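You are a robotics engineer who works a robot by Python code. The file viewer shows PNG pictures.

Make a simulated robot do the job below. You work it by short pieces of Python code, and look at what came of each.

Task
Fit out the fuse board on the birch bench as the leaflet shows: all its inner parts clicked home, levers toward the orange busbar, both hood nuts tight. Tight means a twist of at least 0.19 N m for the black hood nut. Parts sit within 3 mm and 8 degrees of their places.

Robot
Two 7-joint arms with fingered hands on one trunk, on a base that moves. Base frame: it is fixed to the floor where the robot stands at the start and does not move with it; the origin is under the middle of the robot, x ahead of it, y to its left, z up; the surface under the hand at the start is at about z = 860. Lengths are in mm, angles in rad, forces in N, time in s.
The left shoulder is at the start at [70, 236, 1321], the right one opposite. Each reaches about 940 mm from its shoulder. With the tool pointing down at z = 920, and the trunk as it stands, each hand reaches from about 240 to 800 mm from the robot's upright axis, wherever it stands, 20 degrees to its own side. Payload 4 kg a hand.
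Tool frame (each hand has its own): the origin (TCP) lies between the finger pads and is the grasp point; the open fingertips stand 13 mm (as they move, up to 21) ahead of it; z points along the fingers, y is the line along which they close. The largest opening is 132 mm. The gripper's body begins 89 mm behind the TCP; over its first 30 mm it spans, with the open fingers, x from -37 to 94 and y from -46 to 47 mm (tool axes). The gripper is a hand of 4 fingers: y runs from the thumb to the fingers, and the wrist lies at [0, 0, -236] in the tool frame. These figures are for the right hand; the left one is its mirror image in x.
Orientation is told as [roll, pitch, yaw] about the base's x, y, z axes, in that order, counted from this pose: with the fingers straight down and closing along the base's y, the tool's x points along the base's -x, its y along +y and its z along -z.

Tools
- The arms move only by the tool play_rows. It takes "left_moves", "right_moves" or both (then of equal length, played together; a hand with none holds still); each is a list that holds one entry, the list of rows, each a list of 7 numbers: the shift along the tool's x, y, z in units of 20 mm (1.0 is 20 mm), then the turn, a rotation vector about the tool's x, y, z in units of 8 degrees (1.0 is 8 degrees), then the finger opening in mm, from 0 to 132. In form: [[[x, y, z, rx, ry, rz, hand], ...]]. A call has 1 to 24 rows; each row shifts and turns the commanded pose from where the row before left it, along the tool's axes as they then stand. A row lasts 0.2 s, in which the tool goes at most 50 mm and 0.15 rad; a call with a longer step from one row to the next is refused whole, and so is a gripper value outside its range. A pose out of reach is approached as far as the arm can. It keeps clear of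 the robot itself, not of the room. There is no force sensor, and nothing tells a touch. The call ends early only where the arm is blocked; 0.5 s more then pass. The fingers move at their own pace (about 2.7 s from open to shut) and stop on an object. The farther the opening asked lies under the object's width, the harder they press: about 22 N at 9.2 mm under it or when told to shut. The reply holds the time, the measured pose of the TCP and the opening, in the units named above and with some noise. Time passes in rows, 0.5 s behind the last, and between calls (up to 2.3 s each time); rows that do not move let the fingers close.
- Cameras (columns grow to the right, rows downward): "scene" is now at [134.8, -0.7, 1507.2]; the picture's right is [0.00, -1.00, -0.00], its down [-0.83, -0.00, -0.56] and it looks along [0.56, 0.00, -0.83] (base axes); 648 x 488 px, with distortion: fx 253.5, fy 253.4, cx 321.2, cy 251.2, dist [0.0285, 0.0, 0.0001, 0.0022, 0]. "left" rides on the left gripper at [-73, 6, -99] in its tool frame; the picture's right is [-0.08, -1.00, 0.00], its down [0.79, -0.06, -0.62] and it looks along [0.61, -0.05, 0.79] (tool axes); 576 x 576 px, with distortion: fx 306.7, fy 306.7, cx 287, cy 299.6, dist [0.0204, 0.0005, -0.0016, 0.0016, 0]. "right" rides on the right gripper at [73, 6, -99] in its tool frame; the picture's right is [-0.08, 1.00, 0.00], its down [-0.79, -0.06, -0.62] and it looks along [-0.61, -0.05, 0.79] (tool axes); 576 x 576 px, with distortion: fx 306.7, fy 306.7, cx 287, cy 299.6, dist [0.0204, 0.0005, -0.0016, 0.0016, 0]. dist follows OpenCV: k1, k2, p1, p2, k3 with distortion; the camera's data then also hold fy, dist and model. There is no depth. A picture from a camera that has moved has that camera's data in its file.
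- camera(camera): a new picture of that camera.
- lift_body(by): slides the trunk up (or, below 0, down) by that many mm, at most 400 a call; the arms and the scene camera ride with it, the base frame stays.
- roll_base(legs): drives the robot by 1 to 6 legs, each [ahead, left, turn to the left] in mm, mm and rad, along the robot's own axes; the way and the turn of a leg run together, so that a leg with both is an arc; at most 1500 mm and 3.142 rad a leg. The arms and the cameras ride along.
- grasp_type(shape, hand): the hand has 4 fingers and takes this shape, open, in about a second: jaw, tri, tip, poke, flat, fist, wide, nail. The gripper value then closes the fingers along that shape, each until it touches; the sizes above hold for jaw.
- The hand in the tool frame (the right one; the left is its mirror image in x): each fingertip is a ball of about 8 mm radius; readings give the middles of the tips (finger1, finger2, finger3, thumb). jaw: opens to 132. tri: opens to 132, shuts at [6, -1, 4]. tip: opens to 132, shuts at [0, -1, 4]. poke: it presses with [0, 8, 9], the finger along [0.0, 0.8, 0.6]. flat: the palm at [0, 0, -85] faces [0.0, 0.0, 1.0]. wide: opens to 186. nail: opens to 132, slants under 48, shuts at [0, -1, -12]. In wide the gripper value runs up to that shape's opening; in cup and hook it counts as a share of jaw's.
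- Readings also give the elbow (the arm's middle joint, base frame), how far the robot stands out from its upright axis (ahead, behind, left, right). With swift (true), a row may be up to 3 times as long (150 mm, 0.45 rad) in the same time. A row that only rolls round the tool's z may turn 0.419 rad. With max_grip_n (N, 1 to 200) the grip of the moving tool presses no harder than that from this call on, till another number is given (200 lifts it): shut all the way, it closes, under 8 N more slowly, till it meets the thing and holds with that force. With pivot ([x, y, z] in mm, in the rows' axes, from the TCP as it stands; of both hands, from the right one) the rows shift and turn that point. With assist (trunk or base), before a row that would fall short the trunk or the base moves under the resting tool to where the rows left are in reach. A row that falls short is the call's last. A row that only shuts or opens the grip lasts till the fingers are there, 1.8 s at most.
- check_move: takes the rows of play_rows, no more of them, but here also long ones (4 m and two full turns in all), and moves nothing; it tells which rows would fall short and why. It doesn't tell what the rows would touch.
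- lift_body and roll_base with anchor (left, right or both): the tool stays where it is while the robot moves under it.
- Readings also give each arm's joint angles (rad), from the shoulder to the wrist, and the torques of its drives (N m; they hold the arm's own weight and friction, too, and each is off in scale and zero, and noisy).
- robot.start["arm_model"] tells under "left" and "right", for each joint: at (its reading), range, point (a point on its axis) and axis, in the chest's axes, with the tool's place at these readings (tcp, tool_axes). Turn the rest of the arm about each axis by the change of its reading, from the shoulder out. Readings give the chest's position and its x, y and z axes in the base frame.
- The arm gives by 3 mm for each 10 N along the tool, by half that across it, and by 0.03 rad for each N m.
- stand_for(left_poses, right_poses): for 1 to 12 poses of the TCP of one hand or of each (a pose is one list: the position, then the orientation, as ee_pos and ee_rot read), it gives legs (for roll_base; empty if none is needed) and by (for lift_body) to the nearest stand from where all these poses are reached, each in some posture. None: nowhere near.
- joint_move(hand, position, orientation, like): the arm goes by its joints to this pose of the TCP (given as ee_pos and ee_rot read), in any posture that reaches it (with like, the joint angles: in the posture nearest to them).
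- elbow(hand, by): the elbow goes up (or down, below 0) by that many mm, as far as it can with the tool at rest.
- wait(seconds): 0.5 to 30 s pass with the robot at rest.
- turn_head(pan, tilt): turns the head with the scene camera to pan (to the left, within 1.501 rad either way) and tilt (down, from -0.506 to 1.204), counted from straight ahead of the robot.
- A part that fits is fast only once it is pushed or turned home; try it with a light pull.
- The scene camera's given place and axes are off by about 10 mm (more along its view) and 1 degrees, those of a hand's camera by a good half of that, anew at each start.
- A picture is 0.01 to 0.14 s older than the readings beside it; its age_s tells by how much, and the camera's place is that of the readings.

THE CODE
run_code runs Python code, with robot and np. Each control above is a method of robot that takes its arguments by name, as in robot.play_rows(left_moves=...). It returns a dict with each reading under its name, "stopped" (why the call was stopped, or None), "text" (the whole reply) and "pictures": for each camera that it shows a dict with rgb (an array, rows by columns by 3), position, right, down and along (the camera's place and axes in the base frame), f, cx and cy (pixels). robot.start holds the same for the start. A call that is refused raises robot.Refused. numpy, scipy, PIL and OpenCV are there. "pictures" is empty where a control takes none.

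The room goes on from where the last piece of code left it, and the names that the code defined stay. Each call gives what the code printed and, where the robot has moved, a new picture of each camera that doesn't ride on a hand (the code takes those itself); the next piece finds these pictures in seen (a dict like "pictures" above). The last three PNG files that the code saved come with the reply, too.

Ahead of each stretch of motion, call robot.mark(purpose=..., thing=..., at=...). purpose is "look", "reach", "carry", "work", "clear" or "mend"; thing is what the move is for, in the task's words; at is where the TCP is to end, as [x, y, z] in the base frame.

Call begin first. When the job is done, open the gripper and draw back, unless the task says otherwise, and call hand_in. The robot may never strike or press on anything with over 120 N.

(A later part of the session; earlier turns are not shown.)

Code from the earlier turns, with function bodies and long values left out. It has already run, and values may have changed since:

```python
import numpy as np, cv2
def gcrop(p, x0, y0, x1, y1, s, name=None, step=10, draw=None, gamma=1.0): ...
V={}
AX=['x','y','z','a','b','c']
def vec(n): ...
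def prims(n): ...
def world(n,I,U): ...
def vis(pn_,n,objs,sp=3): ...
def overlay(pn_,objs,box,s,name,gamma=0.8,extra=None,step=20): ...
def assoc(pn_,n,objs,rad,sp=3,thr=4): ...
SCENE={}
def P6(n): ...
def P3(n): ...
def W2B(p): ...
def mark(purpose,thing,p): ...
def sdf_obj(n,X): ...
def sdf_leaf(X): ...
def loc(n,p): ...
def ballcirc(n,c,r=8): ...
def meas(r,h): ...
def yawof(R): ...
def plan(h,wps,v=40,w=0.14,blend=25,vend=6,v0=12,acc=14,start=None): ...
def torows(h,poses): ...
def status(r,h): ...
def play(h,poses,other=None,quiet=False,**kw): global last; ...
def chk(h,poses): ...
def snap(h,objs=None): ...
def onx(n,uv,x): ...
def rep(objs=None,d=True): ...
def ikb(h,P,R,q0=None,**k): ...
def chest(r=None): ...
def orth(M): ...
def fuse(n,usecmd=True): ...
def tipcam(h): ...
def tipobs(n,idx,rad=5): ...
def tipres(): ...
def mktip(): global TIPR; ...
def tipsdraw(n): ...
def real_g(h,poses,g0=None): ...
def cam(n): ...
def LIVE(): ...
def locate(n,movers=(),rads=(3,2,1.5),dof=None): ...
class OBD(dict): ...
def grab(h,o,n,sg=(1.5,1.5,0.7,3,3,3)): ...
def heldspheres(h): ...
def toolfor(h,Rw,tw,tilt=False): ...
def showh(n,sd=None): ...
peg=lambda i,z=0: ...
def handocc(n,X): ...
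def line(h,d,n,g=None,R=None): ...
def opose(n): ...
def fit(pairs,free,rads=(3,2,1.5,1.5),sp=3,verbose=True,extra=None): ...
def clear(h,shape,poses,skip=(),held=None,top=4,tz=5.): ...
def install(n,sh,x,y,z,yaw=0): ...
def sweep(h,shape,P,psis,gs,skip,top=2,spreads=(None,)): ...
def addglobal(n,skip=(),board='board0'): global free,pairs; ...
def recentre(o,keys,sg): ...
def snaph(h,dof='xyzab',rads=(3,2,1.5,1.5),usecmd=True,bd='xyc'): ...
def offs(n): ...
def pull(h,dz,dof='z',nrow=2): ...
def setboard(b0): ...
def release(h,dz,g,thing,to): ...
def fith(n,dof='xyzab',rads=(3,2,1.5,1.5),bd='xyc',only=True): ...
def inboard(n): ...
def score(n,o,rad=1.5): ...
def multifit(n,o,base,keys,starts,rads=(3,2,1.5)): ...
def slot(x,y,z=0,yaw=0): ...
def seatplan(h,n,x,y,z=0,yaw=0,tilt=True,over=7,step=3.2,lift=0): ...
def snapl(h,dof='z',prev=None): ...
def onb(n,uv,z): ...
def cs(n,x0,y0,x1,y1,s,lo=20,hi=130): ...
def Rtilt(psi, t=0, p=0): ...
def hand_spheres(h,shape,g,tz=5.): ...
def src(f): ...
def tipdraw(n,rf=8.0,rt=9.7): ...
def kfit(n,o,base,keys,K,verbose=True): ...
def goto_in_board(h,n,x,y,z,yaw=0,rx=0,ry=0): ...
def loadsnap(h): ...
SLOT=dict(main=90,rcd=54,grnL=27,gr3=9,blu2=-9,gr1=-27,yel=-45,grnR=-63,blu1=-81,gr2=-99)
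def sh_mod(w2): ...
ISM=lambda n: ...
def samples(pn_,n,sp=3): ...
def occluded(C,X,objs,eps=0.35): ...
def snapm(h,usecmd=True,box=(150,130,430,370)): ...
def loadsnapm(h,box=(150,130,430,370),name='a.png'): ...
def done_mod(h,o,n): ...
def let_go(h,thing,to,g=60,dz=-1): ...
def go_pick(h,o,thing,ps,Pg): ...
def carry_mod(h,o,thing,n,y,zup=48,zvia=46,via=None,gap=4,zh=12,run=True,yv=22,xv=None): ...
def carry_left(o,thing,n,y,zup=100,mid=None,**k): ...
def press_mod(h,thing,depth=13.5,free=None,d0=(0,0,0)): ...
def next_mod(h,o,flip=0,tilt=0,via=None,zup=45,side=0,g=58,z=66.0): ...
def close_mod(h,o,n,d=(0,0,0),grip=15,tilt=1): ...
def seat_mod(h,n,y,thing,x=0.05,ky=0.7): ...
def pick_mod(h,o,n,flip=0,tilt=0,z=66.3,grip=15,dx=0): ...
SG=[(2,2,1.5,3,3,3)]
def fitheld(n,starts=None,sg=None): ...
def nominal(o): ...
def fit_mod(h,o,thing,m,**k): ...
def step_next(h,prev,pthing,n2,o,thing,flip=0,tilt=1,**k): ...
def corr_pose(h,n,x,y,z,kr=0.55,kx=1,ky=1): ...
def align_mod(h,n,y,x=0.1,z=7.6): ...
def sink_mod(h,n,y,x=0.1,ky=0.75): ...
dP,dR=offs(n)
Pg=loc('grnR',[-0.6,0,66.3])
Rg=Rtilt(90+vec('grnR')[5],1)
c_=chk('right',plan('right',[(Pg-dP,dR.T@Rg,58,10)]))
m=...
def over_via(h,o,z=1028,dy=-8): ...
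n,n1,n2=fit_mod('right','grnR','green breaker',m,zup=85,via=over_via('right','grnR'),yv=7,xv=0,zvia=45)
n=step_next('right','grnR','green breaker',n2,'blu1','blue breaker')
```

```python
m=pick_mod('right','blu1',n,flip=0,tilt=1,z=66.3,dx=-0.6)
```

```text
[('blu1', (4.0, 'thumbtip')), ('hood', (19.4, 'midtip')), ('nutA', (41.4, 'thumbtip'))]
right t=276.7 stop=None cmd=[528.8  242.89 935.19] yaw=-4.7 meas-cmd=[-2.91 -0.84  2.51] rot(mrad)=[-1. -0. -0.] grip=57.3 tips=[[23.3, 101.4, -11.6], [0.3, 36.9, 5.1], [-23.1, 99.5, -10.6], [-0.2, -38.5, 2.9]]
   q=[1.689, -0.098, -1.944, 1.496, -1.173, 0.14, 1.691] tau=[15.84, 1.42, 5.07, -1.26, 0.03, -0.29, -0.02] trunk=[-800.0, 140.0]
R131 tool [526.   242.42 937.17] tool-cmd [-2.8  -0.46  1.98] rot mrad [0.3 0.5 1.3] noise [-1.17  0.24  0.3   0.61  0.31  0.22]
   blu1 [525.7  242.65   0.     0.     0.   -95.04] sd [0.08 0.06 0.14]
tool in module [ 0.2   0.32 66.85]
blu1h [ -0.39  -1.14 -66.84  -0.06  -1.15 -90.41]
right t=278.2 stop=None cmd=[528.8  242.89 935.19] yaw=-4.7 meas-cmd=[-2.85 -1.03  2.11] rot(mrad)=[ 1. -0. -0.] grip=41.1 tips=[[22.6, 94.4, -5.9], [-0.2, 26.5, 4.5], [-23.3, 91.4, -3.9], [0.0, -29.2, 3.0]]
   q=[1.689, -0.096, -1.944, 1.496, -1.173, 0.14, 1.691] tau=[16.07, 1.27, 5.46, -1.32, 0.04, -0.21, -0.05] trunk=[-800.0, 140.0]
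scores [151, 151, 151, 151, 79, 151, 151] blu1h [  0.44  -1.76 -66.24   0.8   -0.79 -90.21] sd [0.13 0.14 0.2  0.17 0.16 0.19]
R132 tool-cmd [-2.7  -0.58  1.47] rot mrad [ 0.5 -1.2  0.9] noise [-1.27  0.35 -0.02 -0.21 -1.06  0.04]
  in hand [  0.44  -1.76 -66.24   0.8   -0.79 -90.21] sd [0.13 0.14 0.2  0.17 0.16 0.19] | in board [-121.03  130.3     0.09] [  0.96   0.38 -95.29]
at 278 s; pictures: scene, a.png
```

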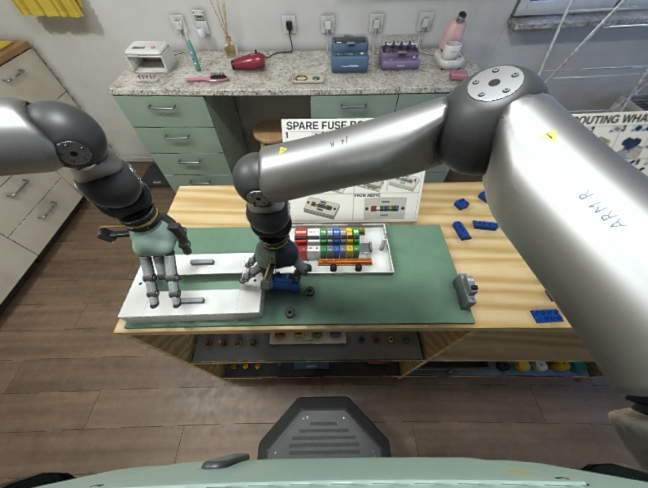

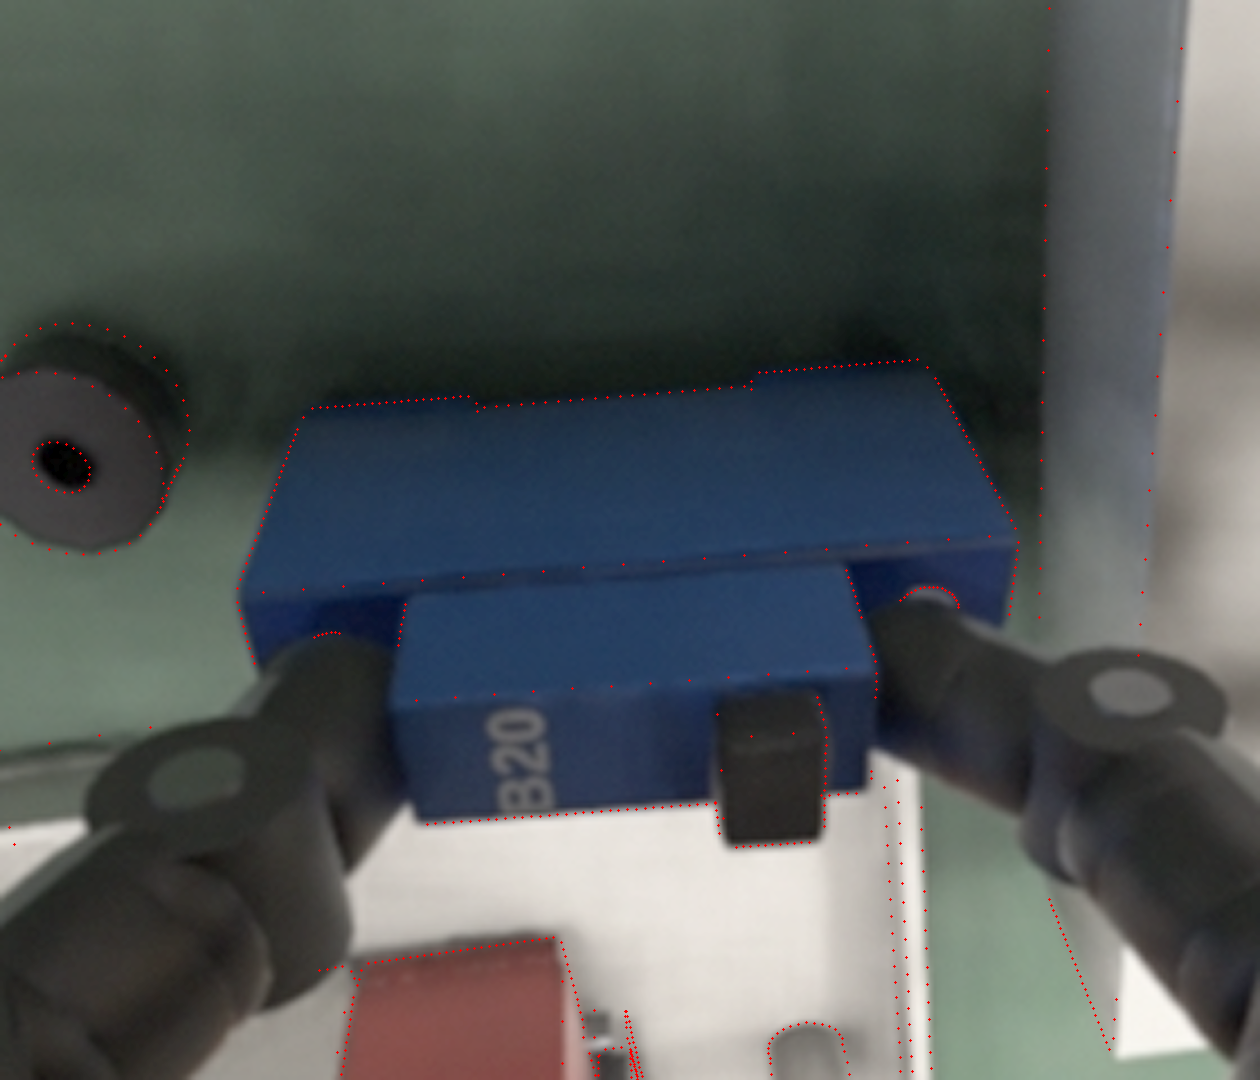

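```python
n,n1,n2=fit_mod('right','blu1','blue breaker',m,zup=85,via=over_via('right','blu1',z=1042,dy=-7),yv=6,xv=0,zvia=45)
```

```text
21
[('hood', (15.1, 'held')), ('nutA', (15.4, 'held')), ('board', (20.1, 'held')), ('grnLI', (37.5, 'held')), ('gr3I', (38.0, 'held'))]
[('busI', (3.8, 'held')), ('grnRI', (4.5, 'held')), ('board', (5.8, 'held')), ('blu2I', (11.8, 'held')), ('gr1I', (11.9, 'held'))]
[('blu2I', (11.8, 'held')), ('gr1I', (11.9, 'held')), ('yelI', (13.3, 'held')), ('grnRI', (13.7, 'held'))]
every row is in reach
right fingertips at the last pose, as now bent (base frame): [[529.0, -165.0, 961.0], [599.0, -163
right t=282.8 stop=None cmd=[649.27  28.51 953.35] yaw=90.6 meas-cmd=[-1.27  0.36  2.15] rot(mrad)=[ 3.  0. -2.] grip=40.2 tips=[[23.5, 78.0, 4.1], [-0.2, 26.5, 4.5], [-23.0, 76.7, 4.2], [0.0, -29.2, 3.0]]
   q=[1.833, 0.267, -2.199, 1.456, -1.054, 0.316, -0.386] tau=[18.65, 0.16, 4.29, -2.87, -0.07, -0.22, -0.04] trunk=[-800.0, 140.0]
board [649.17 112.06   0.     0.     0.     0.25]
scores [169, 169, 169, 136, 169, 136, 169] blu1h [  0.75  -1.95 -66.83   1.    -1.07 -90.76] sd [0.1  0.11 0.19 0.14 0.13 0.15]
R133 tool-cmd [-1.25  0.14  1.39] rot mrad [ 2.9  1.2 -1. ] noise [-0.05  0.04  0.04 -0.91  1.97  0.05]
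  in hand [  0.75  -1.95 -66.83   1.    -1.07 -90.76] sd [0.1  0.11 0.19 0.14 0.13 0.15] | in board [ -0.57 -83.38  17.57] [ 0.36 -0.22 -0.42]
shift [ 0.79  2.47 -3.49] turn [-0.2   0.12  0.23]
right t=283.6 stop=None cmd=[650.06  30.98 949.86] yaw=90.9 meas-cmd=[-1.3  -1.55  0.84] rot(mrad)=[ 3. -1.  4.] grip=40.2 tips=[[23.5, 78.0, 4.1], [-0.2, 26.5, 4.5], [-23.0, 76.7, 4.2], [0.0, -29.2, 3.0]]
   q=[1.826, 0.258, -2.201, 1.443, -1.052, 0.318, -0.394] tau=[18.68, 0.1, 4.64, -3.01, -0.07, -0.23, -0.05] trunk=[-800.0, 140.0]
board [649.32 111.69   0.     0.     0.     0.26]
scores [174, 174, 174, 143, 174, 174, 174] blu1h [  0.73  -1.83 -66.58   1.1   -0.95 -90.68] sd [0.1  0.1  0.18 0.13 0.12 0.15]
R134 tool-cmd [-1.07 -0.82  1.68] rot mrad [5.5 0.5 4. ] noise [-0.02  0.04  0.4  -0.83  2.02  0.01]
  in hand [  0.73  -1.83 -66.58   1.1   -0.95 -90.68] sd [0.1  0.1  0.18 0.13 0.12 0.15] | in board [  0.04 -81.57  14.62] [ 0.41 -0.02  0.16]
left over 0.0642938471923983 0.419672894442499 [ 0.41 -0.02  0.16]
shift [ 0.05  0.53 -4.84] turn [-0.16  0.01 -0.06]
right t=284.5 stop=None cmd=[650.1   31.51 945.02] yaw=90.8 meas-cmd=[-2.86  0.37  1.58] rot(mrad)=[-1. -0.  6.] grip=40.2 tips=[[23.5, 78.0, 4.1], [-0.2, 26.5, 4.5], [-23.0, 76.7, 4.2], [0.0, -29.2, 3.0]]
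   q=[1.817, 0.248, -2.206, 1.435, -1.054, 0.312, -0.393] tau=[18.79, 0.12, 4.17, -2.67, -0.22, -0.09, 0.01] trunk=[-800.0, 140.0]
board [648.01 112.88   0.     0.     0.     0.3 ]
scores [150, 150, 150, 150, 150, 150, 150] blu1h [  1.72  -2.1  -66.32   1.4   -1.21 -90.33] sd [0.11 0.11 0.21 0.15 0.13 0.16]
R135 tool-cmd [-2.7  -0.12  1.61] rot mrad [-1.   0.9  5.7] noise [ 0.14 -0.12  0.19 -0.77  1.69 -0.09]
  in hand [  1.72  -2.1  -66.32   1.4   -1.21 -90.33] sd [0.11 0.11 0.21 0.15 0.13 0.16] | in board [ -0.07 -81.15   9.95] [ 0.18 -0.23  0.51]
right t=285.8 stop=None cmd=[650.1   31.51 932.07] yaw=90.8 meas-cmd=[-0.72  0.22 11.33] rot(mrad)=[-2. -8.  3.] grip=41.2 tips=[[23.5, 78.0, 4.1], [-0.2, 28.5, 4.2], [-23.0, 76.7, 4.2], [0.3, -29.0, 3.4]]
   q=[1.806, 0.243, -2.206, 1.421, -1.047, 0.304, -0.396] tau=[9.62, -1.23, 2.05, -0.8, 0.69, -0.23, -0.12] trunk=[-800.0, 140.0]
scores [135, 136, 125, 136, 111, 136, 111] blu1h [  1.4   -0.78 -64.59   1.19  -0.58 -90.27] sd [0.13 0.12 0.21 0.17 0.13 0.17]
R136 tool-cmd [-1.63  0.5  11.61] rot mrad [-0.3 -7.5  3.4] noise [-1.52  0.93  0.36 -0.    1.33  0.  ]
  in hand [  1.4   -0.78 -64.59   1.19  -0.58 -90.27] sd [0.13 0.12 0.21 0.17 0.13 0.17] | in board [  0.25 -80.8    8.76] [ 0.01 -0.08  0.43]
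right t=286.6 stop=None cmd=[650.1   31.51 946.28] yaw=90.8 meas-cmd=[-2.18 -0.77 -1.38] rot(mrad)=[-1.  1.  8.] grip=40.6 tips=[[23.5, 78.0, 4.1], [0.0, 27.5, 4.6], [-23.0, 76.7, 4.2], [-0.1, -30.4, 3.0]]
   q=[1.815, 0.248, -2.203, 1.435, -1.058, 0.311, -0.394] tau=[20.71, 0.94, 5.28, -3.0, -0.41, -0.02, 0.0] trunk=[-800.0, 140.0]
scores [144, 144, 144, 119, 145, 119, 145] blu1h [  1.64  -2.07 -66.31   1.5   -1.02 -90.35] sd [0.13 0.11 0.2  0.16 0.13 0.16]
R137 tool-cmd [-2.32  0.3  -0.5 ] rot mrad [-1.6  1.9  6.1] noise [-0.54  0.38  0.8  -0.44  1.28 -1.74]
  in hand [  1.64  -2.07 -66.31   1.5   -1.02 -90.35] sd [0.13 0.11 0.2  0.16 0.13 0.16] | in board [  0.21 -80.86   9.12] [0.24 0.01 0.51]
at 287 s; pictures: scene, a.png, b.png
```

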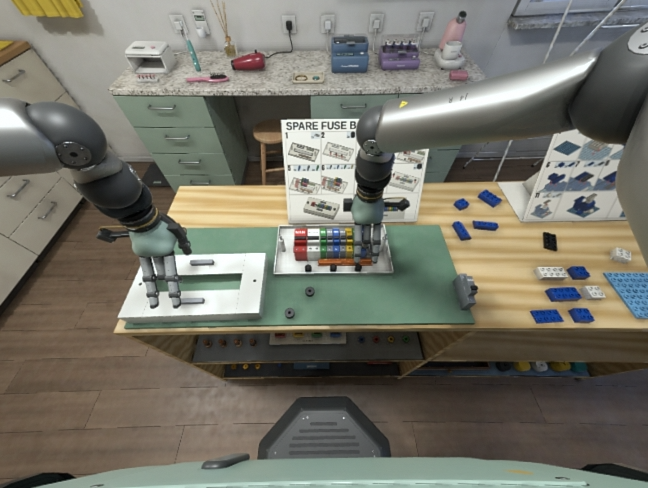

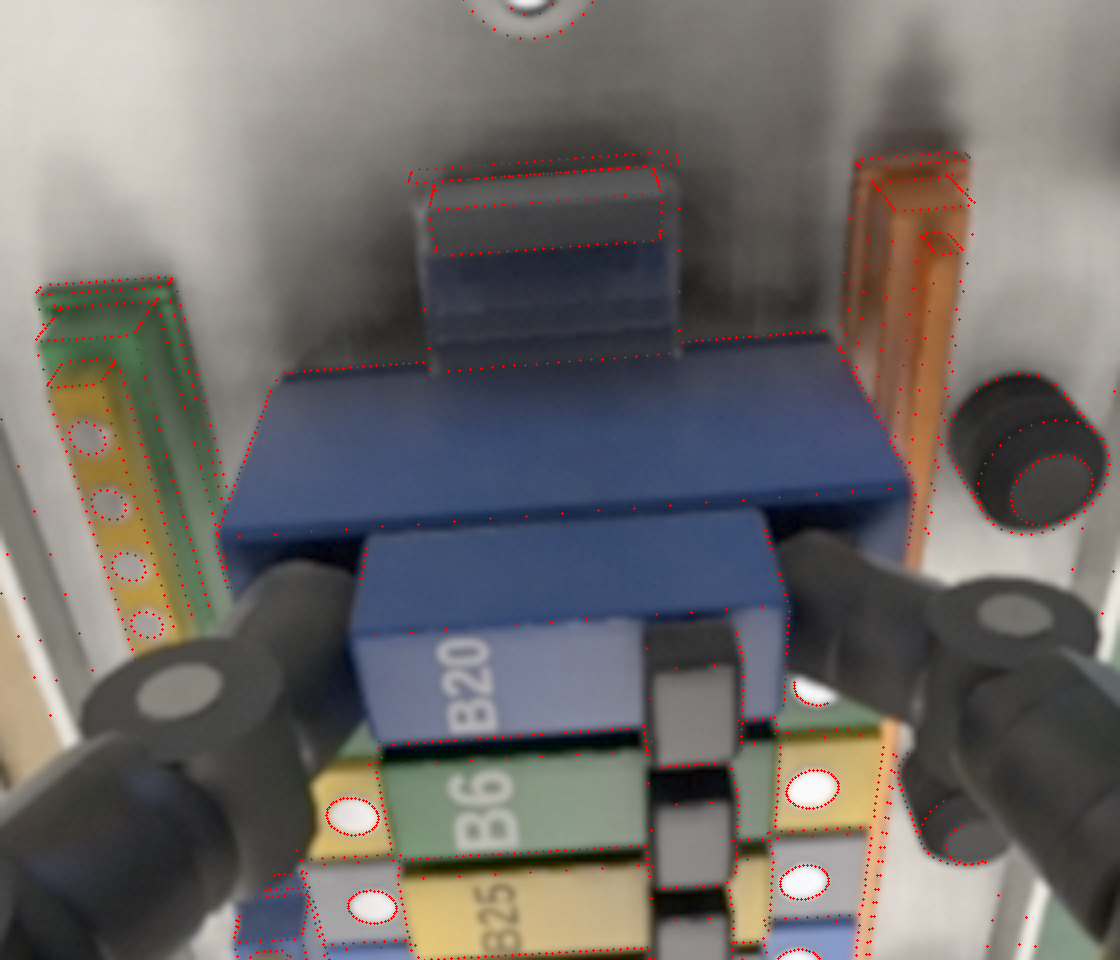

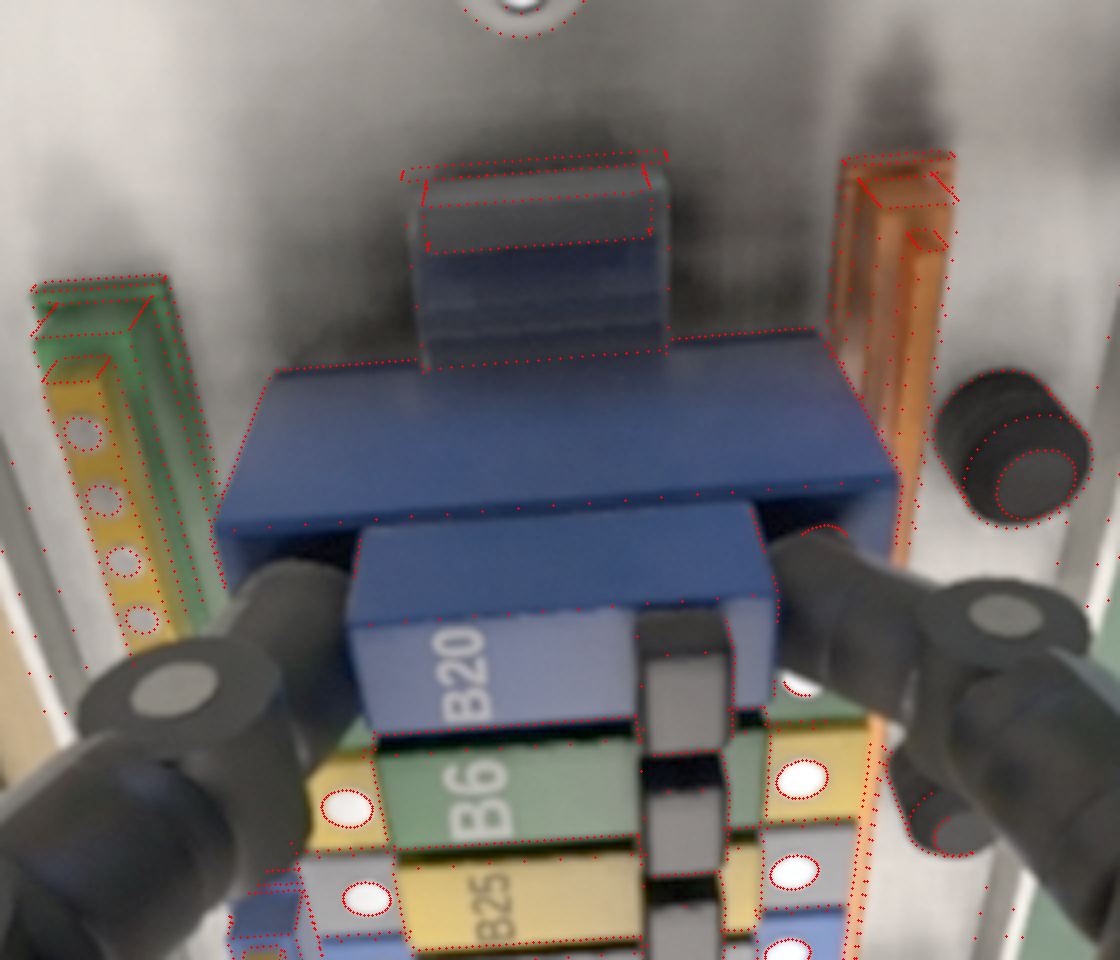

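```python
n=step_next('right','blu1','blue breaker',n2,'gr2','grey breaker'); V['blu1I.c']=0.4; V['blu1I.y']=-80.9
```

```text
blu1I [  0.21 -80.86   9.12   0.24   0.01   0.51]
opened 57.8 [[22.6, 102.2, -10.7], [0.4, 36.6, 5.1], [-23.0, 99.9, -10.1], [-0.2, -39.3, 3.0]]
12
[('gr2', (15.2, 'midtip')), ('blu1I', (16.1, 'thumbtip')), ('grnRI', (22.6, 'thumbtip')), ('board', (34.0, 'thumbtip'))]
[('gr2', (15.2, 'midtip')), ('blu1I', (16.1, 'thumbtip')), ('grnRI', (22.6, 'thumbtip')), ('board', (34.0, 'thumbtip'))]
every row is in reach
right fingertips at the last pose, as now bent (base frame): [[307.0, -349.0, 
right t=292.0 stop=None cmd=[ 502.59 -217.63  961.41] yaw=88.5 meas-cmd=[-2.21 -1.29  1.49] rot(mrad)=[2. 1. 1.] grip=57.9 tips=[[23.1, 102.3, -11.7], [0.4, 36.6, 5.1], [-23.0, 99.9, -10.1], [-0.2, -39.3, 3.0]]
   q=[2.009, 1.108, -2.278, 2.03, -1.22, 0.049, -0.679] tau=[11.16, -5.47, 5.07, -0.85, -0.16, -0.09, -0.07] trunk=[-800.0, 140.0]
R138 tool [ 500.06 -217.98  962.87] tool-cmd [-2.53 -0.35  1.46] rot mrad [-0.9  1.4  1.7] noise [-1.19  0.84  0.61 -3.08  1.03  0.28]
   gr2 [ 501.08 -216.54    0.      0.      0.     -1.72] sd [0.22 0.28 0.15]
at 292 s; pictures: scene, a.png
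```

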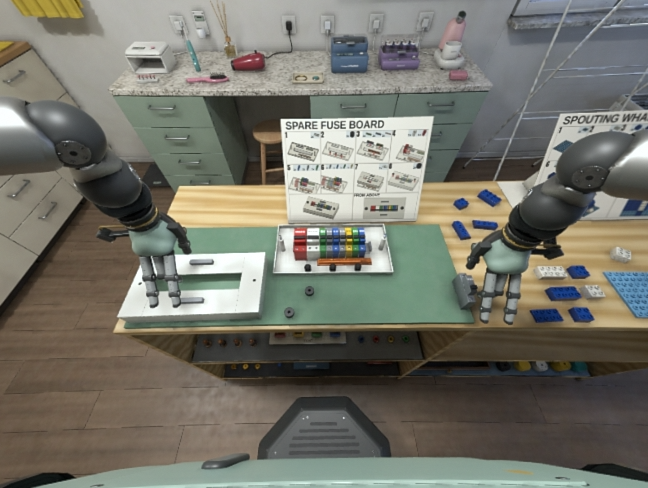

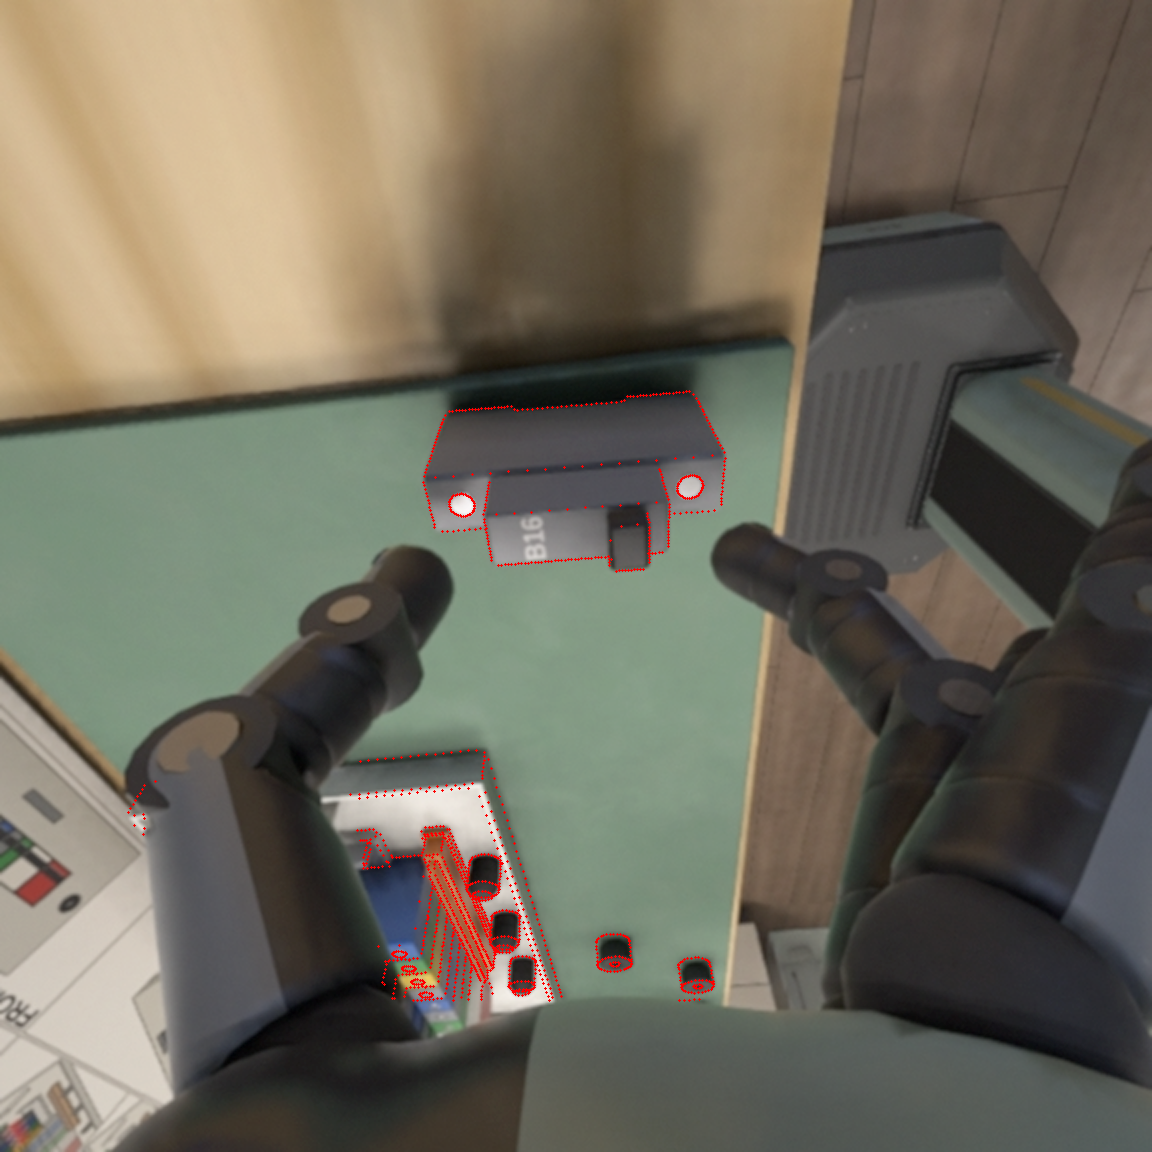

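```python
m=pick_mod('right','gr2',n,flip=0,tilt=1,z=66.0,dx=-0.6)
setboard([649.0,111.8,0,0,0,0.33])
```

```text
[('gr2', (3.7, 'thumbtip')), ('mat', (52.3, 'thumbtip')), ('board', (162.2, 'thumbtip'))]
right t=292.9 stop=None cmd=[ 503.01 -216.18  934.85] yaw=88.2 meas-cmd=[-1.73 -0.35 -0.65] rot(mrad)=[1. 3. 6.] grip=57.9 tips=[[23.1, 102.3, -11.7], [0.4, 36.6, 5.1], [-23.0, 99.9, -10.1], [-0.2, -39.3, 3.0]]
   q=[1.895, 1.105, -2.227, 1.998, -1.192, -0.005, -0.695] tau=[11.16, -3.39, 4.79, -0.56, -0.06, -0.18, -0.19] trunk=[-800.0, 140.0]
R139 tool [ 500.74 -216.05  935.46] tool-cmd [-2.27  0.12  0.61] rot mrad [-2.9  2.3  8.3] noise [-1.11  0.76  0.73 -3.03 -0.18  1.46]
   gr2 [ 501.38 -216.51    0.      0.      0.     -1.58] sd [0.23 0.28 0.12]
tool in module [-0.65  0.44 65.15]
gr2h [ -0.31  -1.85 -65.13   0.12  -1.05 -90.24]
right t=294.4 stop=None cmd=[ 503.01 -216.18  934.85] yaw=88.2 meas-cmd=[-1.85 -0.28 -0.55] rot(mrad)=[1. 3. 6.] grip=41.1 tips=[[22.9, 91.6, -4.0], [0.2, 25.0, 4.7], [-22.9, 91.6, -2.4], [0.3, -30.8, 2.4]]
   q=[1.895, 1.107, -2.227, 2.0, -1.19, -0.005, -0.695] tau=[11.45, -4.21, 4.94, -0.83, -0.23, 0.05, -0.1] trunk=[-800.0, 140.0]
scores [140, 105, 176, 176, 97, 138, 175] gr2h [ -0.42  -3.85 -65.     0.24  -1.09 -90.06] sd [0.09 0.11 0.18 0.13 0.12 0.17]
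R140 tool-cmd [-2.19  0.51  0.04] rot mrad [-1.1  0.2  8. ] noise [-1.09  0.97 -0.01 -1.62 -1.87  1.47]
  in hand [ -0.42  -3.85 -65.     0.24  -1.09 -90.06] sd [0.09 0.11 0.18 0.13 0.12 0.17] | in board [-146.13 -328.28   -0.47] [ 0.23 -0.16 -1.71]
at 294 s; pictures: scene, a.png
```

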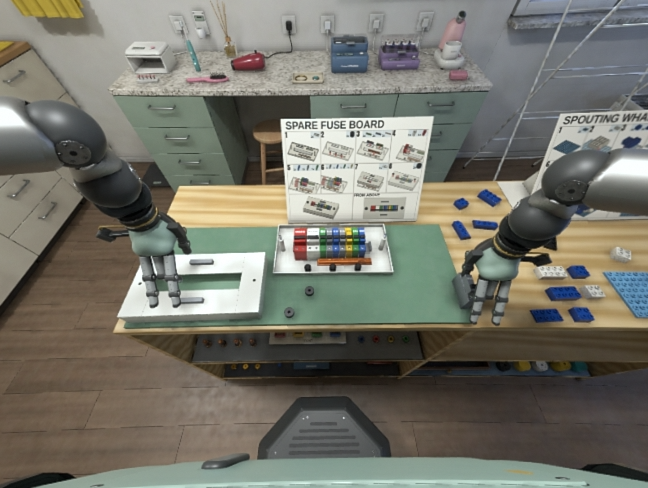

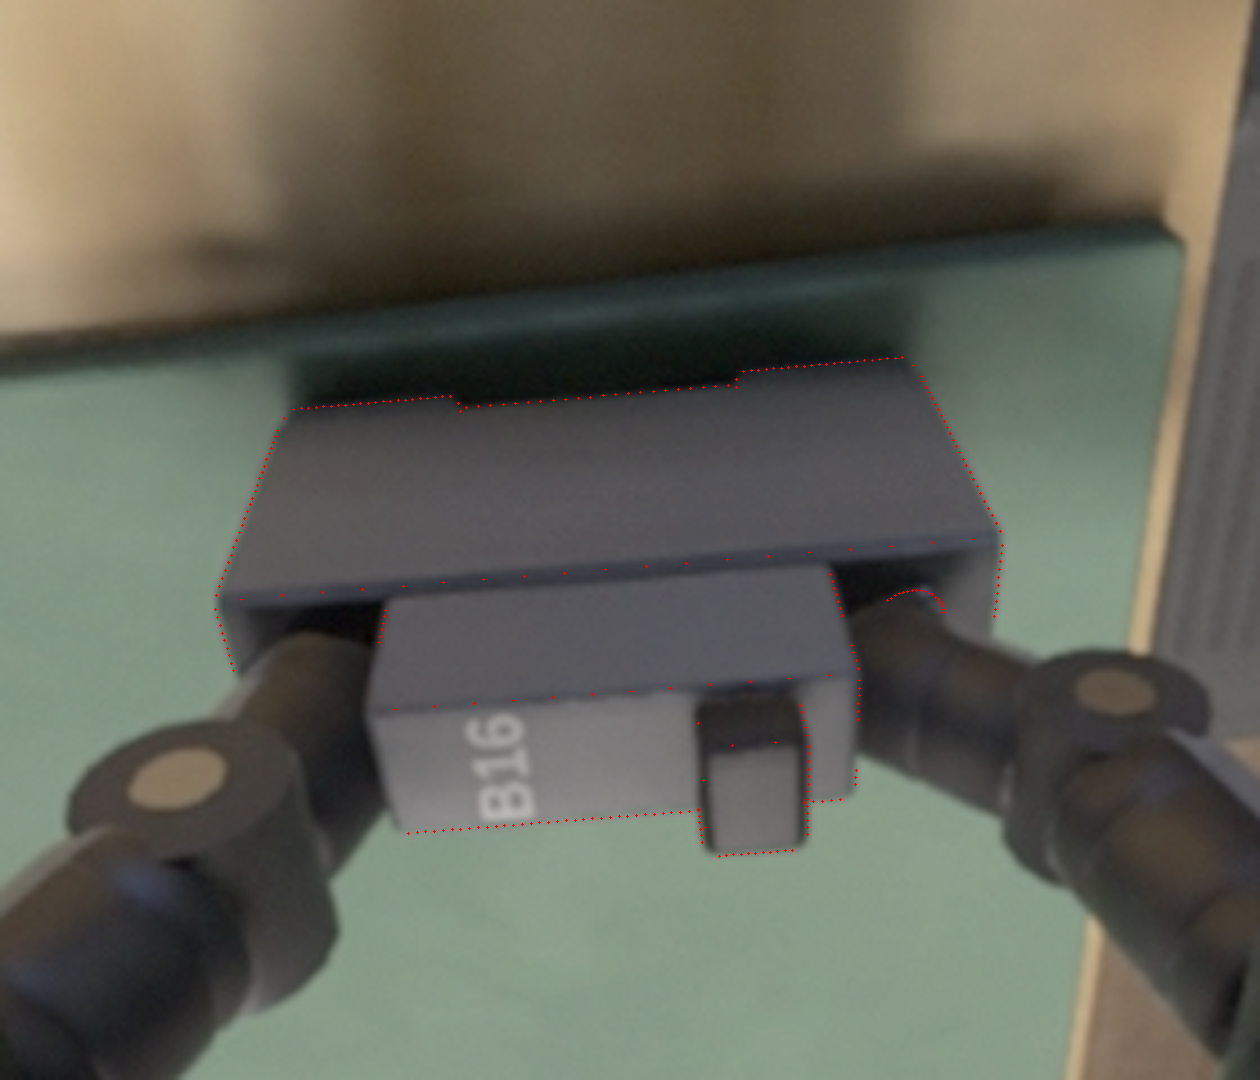

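```python
import inspect
print(m, vec('gr2h'), SLOT)
ps=carry_mod('right','gr2','grey breaker',m,-99,zup=85,zvia=62,via=over_via('right','gr2',1030,-30),gap=2.5,zh=20,run=False,yv=3,xv=0)
for p,r,g in ps: print(p, round(yawof(r),1))
```

```text
R140 [ -0.42  -3.85 -65.     0.24  -1.09 -90.06] {'main': 90, 'rcd': 54, 'grnL': 27, 'gr3': 9, 'blu2': -9, 'gr1': -27, 'yel': -45, 'grnR': -63, 'blu1': -81, 'gr2': -99}
15
[('board', (57.4, 'held')), ('blu1I', (111.9, 'held')), ('busI', (113.1, 'held')), ('grnRI', (129.8, 'held')), ('capP2', (138.9, 'held'))]
[('blu1I', (2.9, 'held')), ('board', (4.1, 'held')), ('busI', (6.3, 'held')), ('gbarI', (16.2, 'held')), ('grnRI', (21.0, 'held'))]
[('board', (20.1, 'held')), ('blu1I', (21.3, 'held')), ('grnRI', (39.2, 'held')), ('busI', (52.2, 'held'))]
every row is in reach
right fingertips at the last pose, as now bent (base frame): [[523.0, -181.0, 967.0], [594.0, -179
NOT RUN
[ 503.02 -216.16  944.66] 88.2
[ 504.03 -214.58  959.58] 88.2
[ 506.43 -210.79  983.6 ] 88.2
[ 510.17 -205.18 1007.58] 88.2
[ 523.97 -186.42 1020.83] 88.4
[ 546.48 -156.31 1022.52] 88.8
[ 569.53 -125.48 1024.22] 89.1
[ 592.58  -94.64 1025.92] 89.5
[ 615.63  -63.8  1027.62] 89.9
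[ 638.43  -32.78 1028.8 ] 90.2
[ 647.87   -4.7  1014.85] 90.4
[647.79   7.55 997.  ] 90.4
[647.78   9.35 979.82] 90.4
[647.78  10.31 967.82] 90.4
[647.78  11.57 960.15] 90.4
at 294 s; pictures: scene
```

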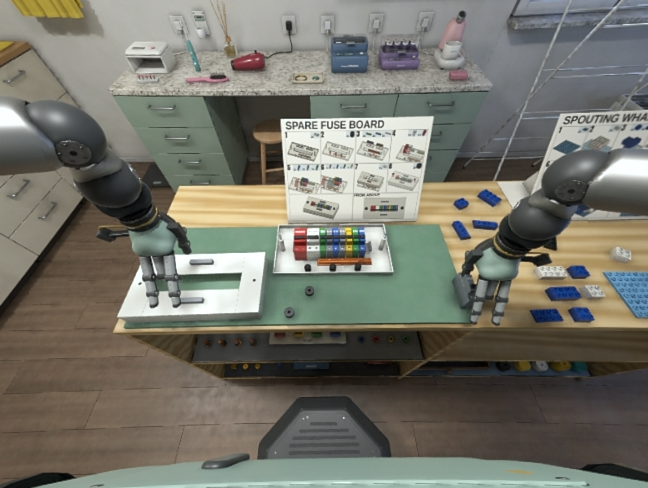

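```python
n=carry_mod('right','gr2','last grey breaker',m,-99,zup=85,zvia=62,via=over_via('right','gr2',1030,-30),gap=2.5,zh=21,run=True,yv=3,xv=0)
```

```text
15
[('board', (58.4, 'held')), ('blu1I', (112.8, 'held')), ('busI', (113.7, 'held')), ('grnRI', (130.7, 'held')), ('capP2', (139.7, 'held'))]
[('blu1I', (2.9, 'held')), ('board', (4.6, 'held')), ('busI', (7.1, 'held')), ('gbarI', (16.5, 'held')), ('grnRI', (21.0, 'held'))]
[('board', (20.0, 'held')), ('blu1I', (22.2, 'held')), ('grnRI', (40.0, 'held')), ('busI', (53.1, 'held'))]
every row is in reach
right fingertips at the last pose, as now bent (base frame): [[524.0, -181.0, 968.0], [594.0, -179
right t=298.4 stop=None cmd=[647.78  11.57 961.15] yaw=90.4 meas-cmd=[-2.82 -0.06  1.05] rot(mrad)=[-3.  2.  4.] grip=41.1 tips=[[23.3, 88.4, -1.8], [0.2, 25.0, 4.7], [-23.2, 87.2, 0.4], [0.3, -30.8, 2.4]]
   q=[1.773, 0.356, -2.053, 1.454, -1.197, 0.248, -0.478] tau=[18.67, 0.33, 5.18, -1.98, -0.05, -0.22, -0.06] trunk=[-800.0, 140.0]
board [649.16 112.73   0.     0.     0.     0.32]
scores [122, 122, 138, 119, 139, 119, 135] gr2h [ -2.14  -4.34 -65.17  -0.77  -1.67 -90.52] sd [0.13 0.14 0.24 0.16 0.14 0.18]
R141 tool-cmd [-1.64 -0.35  1.6 ] rot mrad [-3.4  3.9  5.2] noise [-0.02 -0.1   0.78 -0.4   2.85  0.01]
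  in hand [ -2.14  -4.34 -65.17  -0.77  -1.67 -90.52] sd [0.13 0.14 0.24 0.16 0.14 0.18] | in board [  -0.73 -104.11   27.2 ] [-1.21 -0.36 -0.15]
at 298 s; pictures: scene, a.png
```

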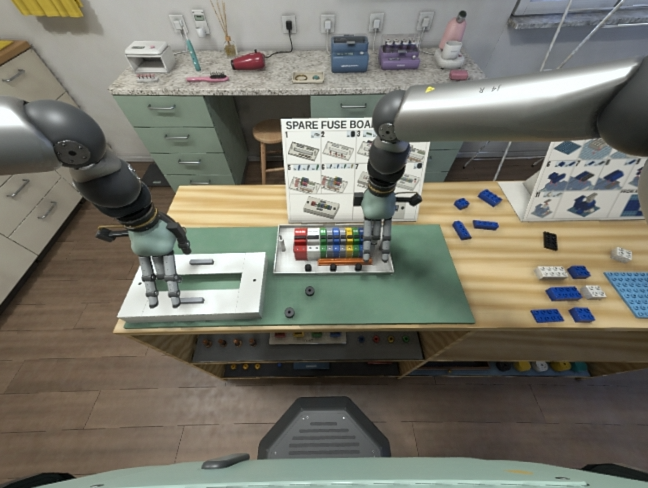

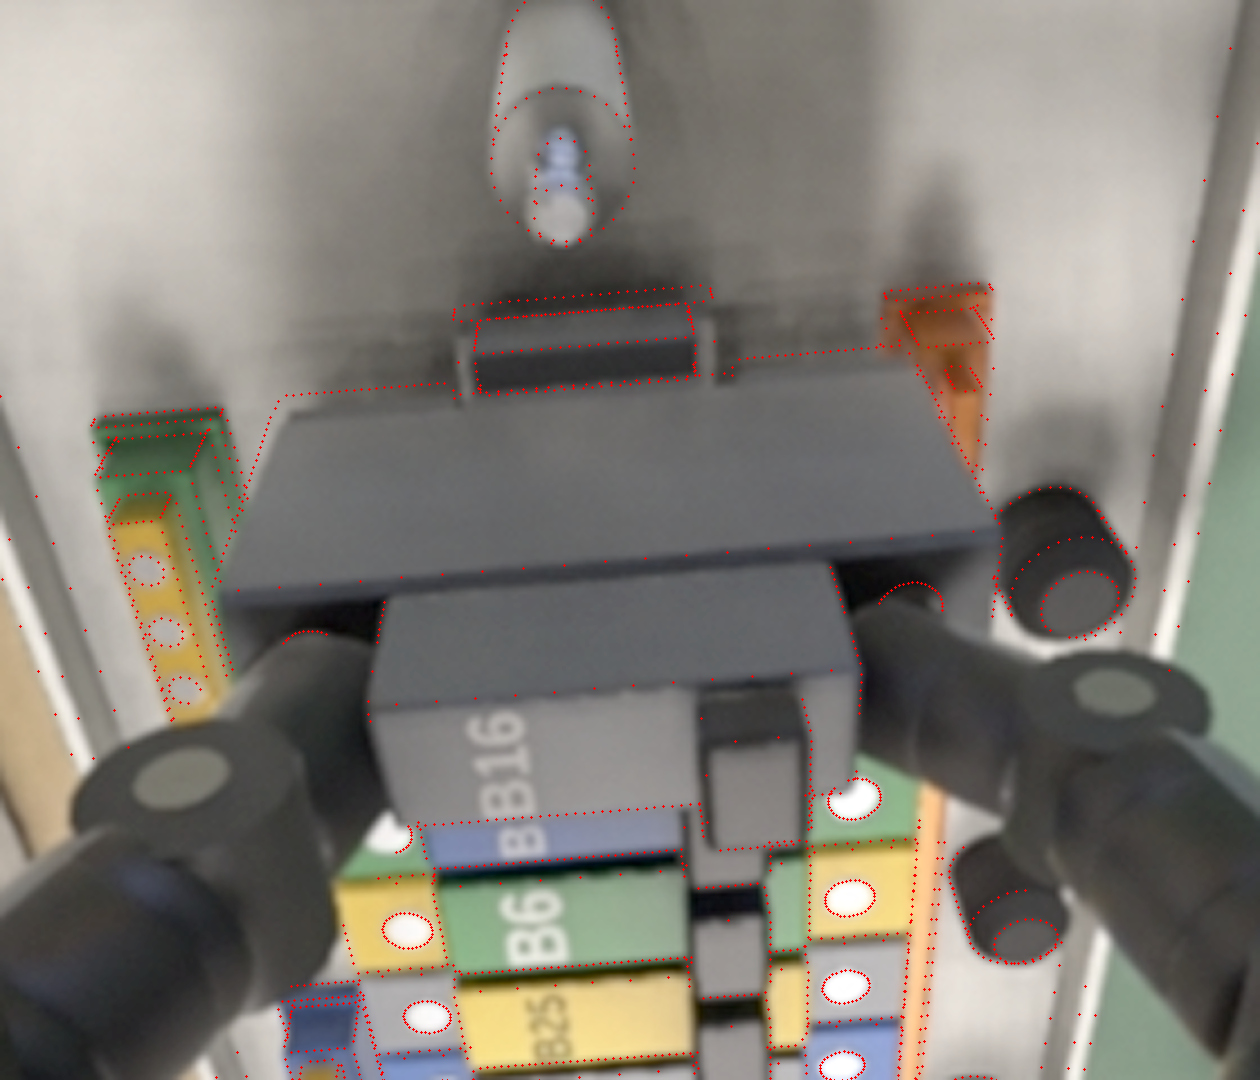

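```python
print(SG)
v141=vec('gr2h').copy()
def sethand(b,v):
    for a,x in zip(AX,v): V[f'{b}.{a}']=x
sethand('gr2h',[-0.42,-3.85,-65.0,0.24,-1.09,-90.06])
overlay(n,SCENE[n],(190,190,390,340),6,'a.png',step=10,gamma=0.6)
gcrop(cam(n),190,190,390,340,6,'b.png',gamma=0.6)
print(inboard(n), score(n,'gr2h@'+n))
```

```text
[(2, 2, 1.5, 3, 3, 3)]
(array([  -1.23, -102.39,   27.37]), array([-0.19,  0.23,  0.31])) 102.4757726850691
at 298 s; pictures: a.png, b.png
```

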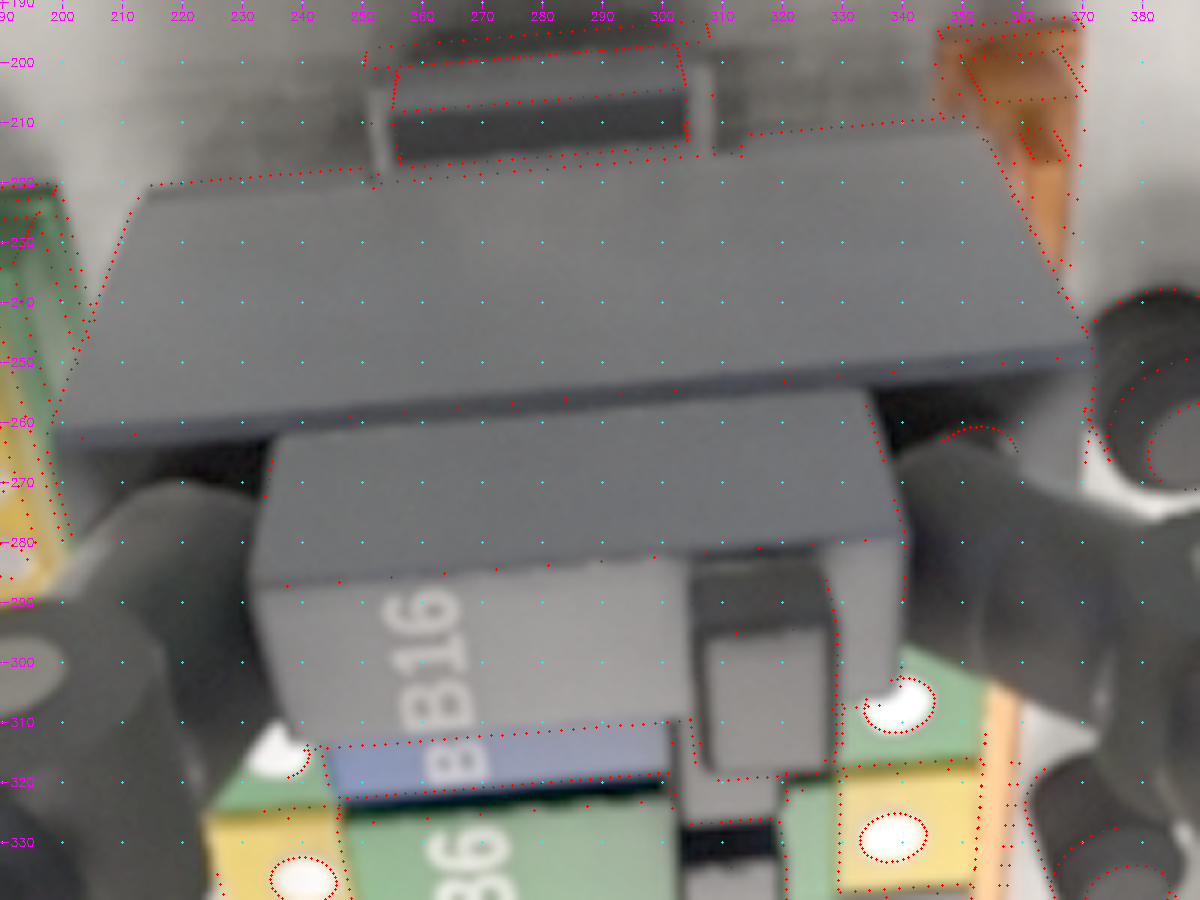

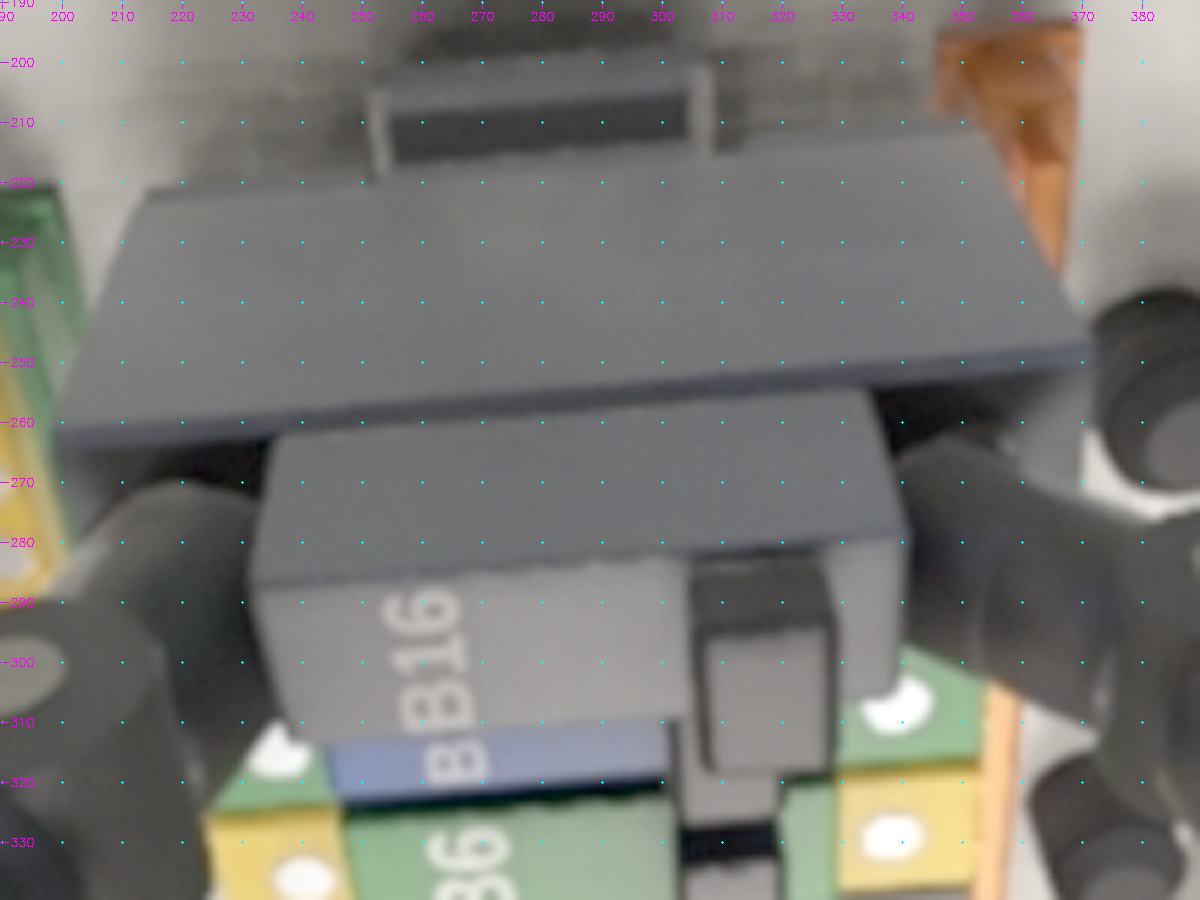

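```python
ty,lo,hi=prims('gr2h@'); 
for a in zip(ty,lo,hi): print(*a)
R,t=opose('gr2h@'+n)
ty,lo,hi=prims('board')
for a in zip(ty,lo,hi): print('B',*a)
```

```text
b [-40.33  -8.69   5.11] [40.33  8.69 48.53]
b [-22.54  -7.66  48.53] [22.54  7.66 68.76]
b [-16.79  -6.64  68.76] [-7.19  6.64 76.64]
b [17.93 -7.97  0.  ] [40.22  7.97  5.11]
b [-40.22  -7.97   0.  ] [-17.93   7.97   5.11]
d [-34.59  -3.46  48.53] [-27.68   3.46  49.03]
d [27.68 -3.46 48.53] [34.59  3.46 49.03]
B o [ -87.25 -165.15    0.  ] [ 87.25 165.15  19.67]
B h [ -84.03 -161.92    6.48] [ 84.03 161.92  19.67]
B o [ -56.3  -111.43    6.48] [-41.8   43.47  10.45]
B h [ -54.35 -109.48    6.48] [-43.75  41.52  10.45]
B o [  52.95 -102.49    6.48] [ 71.45 -17.59  10.45]
B h [  54.9  -100.54    6.48] [ 69.5  -19.54  10.45]
B o [52.95 17.39  6.48] [ 71.45 102.29  10.45]
B h [54.9  19.34  6.48] [ 69.5  100.34  10.45]
B c [-74.27  64.66   6.48] [-63.83  75.1   12.67]
B d [-73.39  65.54  12.67] [-64.71  74.22  13.55]
B c [-74.27  -5.22   6.48] [-63.83   5.22  12.67]
B d [-73.39  -4.34  12.67] [-64.71   4.34  13.55]
B c [-74.27 -75.1    6.48] [-63.83 -64.66  12.67]
B d [-73.39 -74.22  12.67] [-64.71 -65.54  13.55]
B b [ -17.67 -114.35    6.48] [ 17.67 114.35  12.68]
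B b [-14.21 108.71  12.68] [ 14.21 114.35  24.84]
B b [ -14.21 -114.35   12.68] [  14.21 -108.71   24.84]
B c [ -6.82 138.11   6.48] [  6.82 151.75  59.2 ]
B c [ -2.55 142.38  59.2 ] [  2.55 147.48  74.49]
B c [  -6.82 -151.75    6.48] [   6.82 -138.11   59.2 ]
B c [  -2.55 -147.48   59.2 ] [   2.55 -142.38   74.49]
at 298 s; pictures: none, as the robot has not moved
```

```python
recentre('gr2h','xyzabc',(1,1,0.7,1.5,1.5,1.5))
K=[((40.33,-8.69,48.53),(198.2,262.6)),((-40.33,-8.69,48.53),(371.8,248.6)),((22.54,-7.66,68.76),(231.0,287.3)),((-22.54,-7.66,68.76),(341.5,279.4)),
((22.54,7.66,68.76),(238.2,314.8)),((-22.54,7.66,68.76),(338.8,306.0)),((40.22,-7.97,0),(213.6,221.0)),((-40.22,-7.97,0),(352.6,210.3))]
kfit(n,'gr2h@'+n,'gr2h','xyzabc',K); print(inboard(n))
for o in ['blu1I','grnRI','yelI']: print(o,vec(o))
overlay(n,SCENE[n],(190,190,390,340),6,'a.png',step=0,gamma=0.6)
```

```text
gr2h [  0.86  -3.65 -66.65   0.48  -1.04 -90.23] res px [-0.4  0.1  0.6  0.3  0.5 -0.4 -0.7 -0.9 -0.4  0.2  0.7  1.4  0.9 -0.1 -1.2 -0.6] sd [0.14 0.1  0.19 0.14 0.11 0.12]
(array([  -1.48, -101.12,   25.72]), array([0.05, 0.28, 0.14]))
blu1I [  0.1  -80.9    9.05   0.1    0.1    0.4 ]
grnRI [  0.1  -63.     9.05   0.1    0.1    0.  ]
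yelI [  0.1  -45.     9.05   0.1    0.1    0.  ]
at 298 s; pictures: a.png
```

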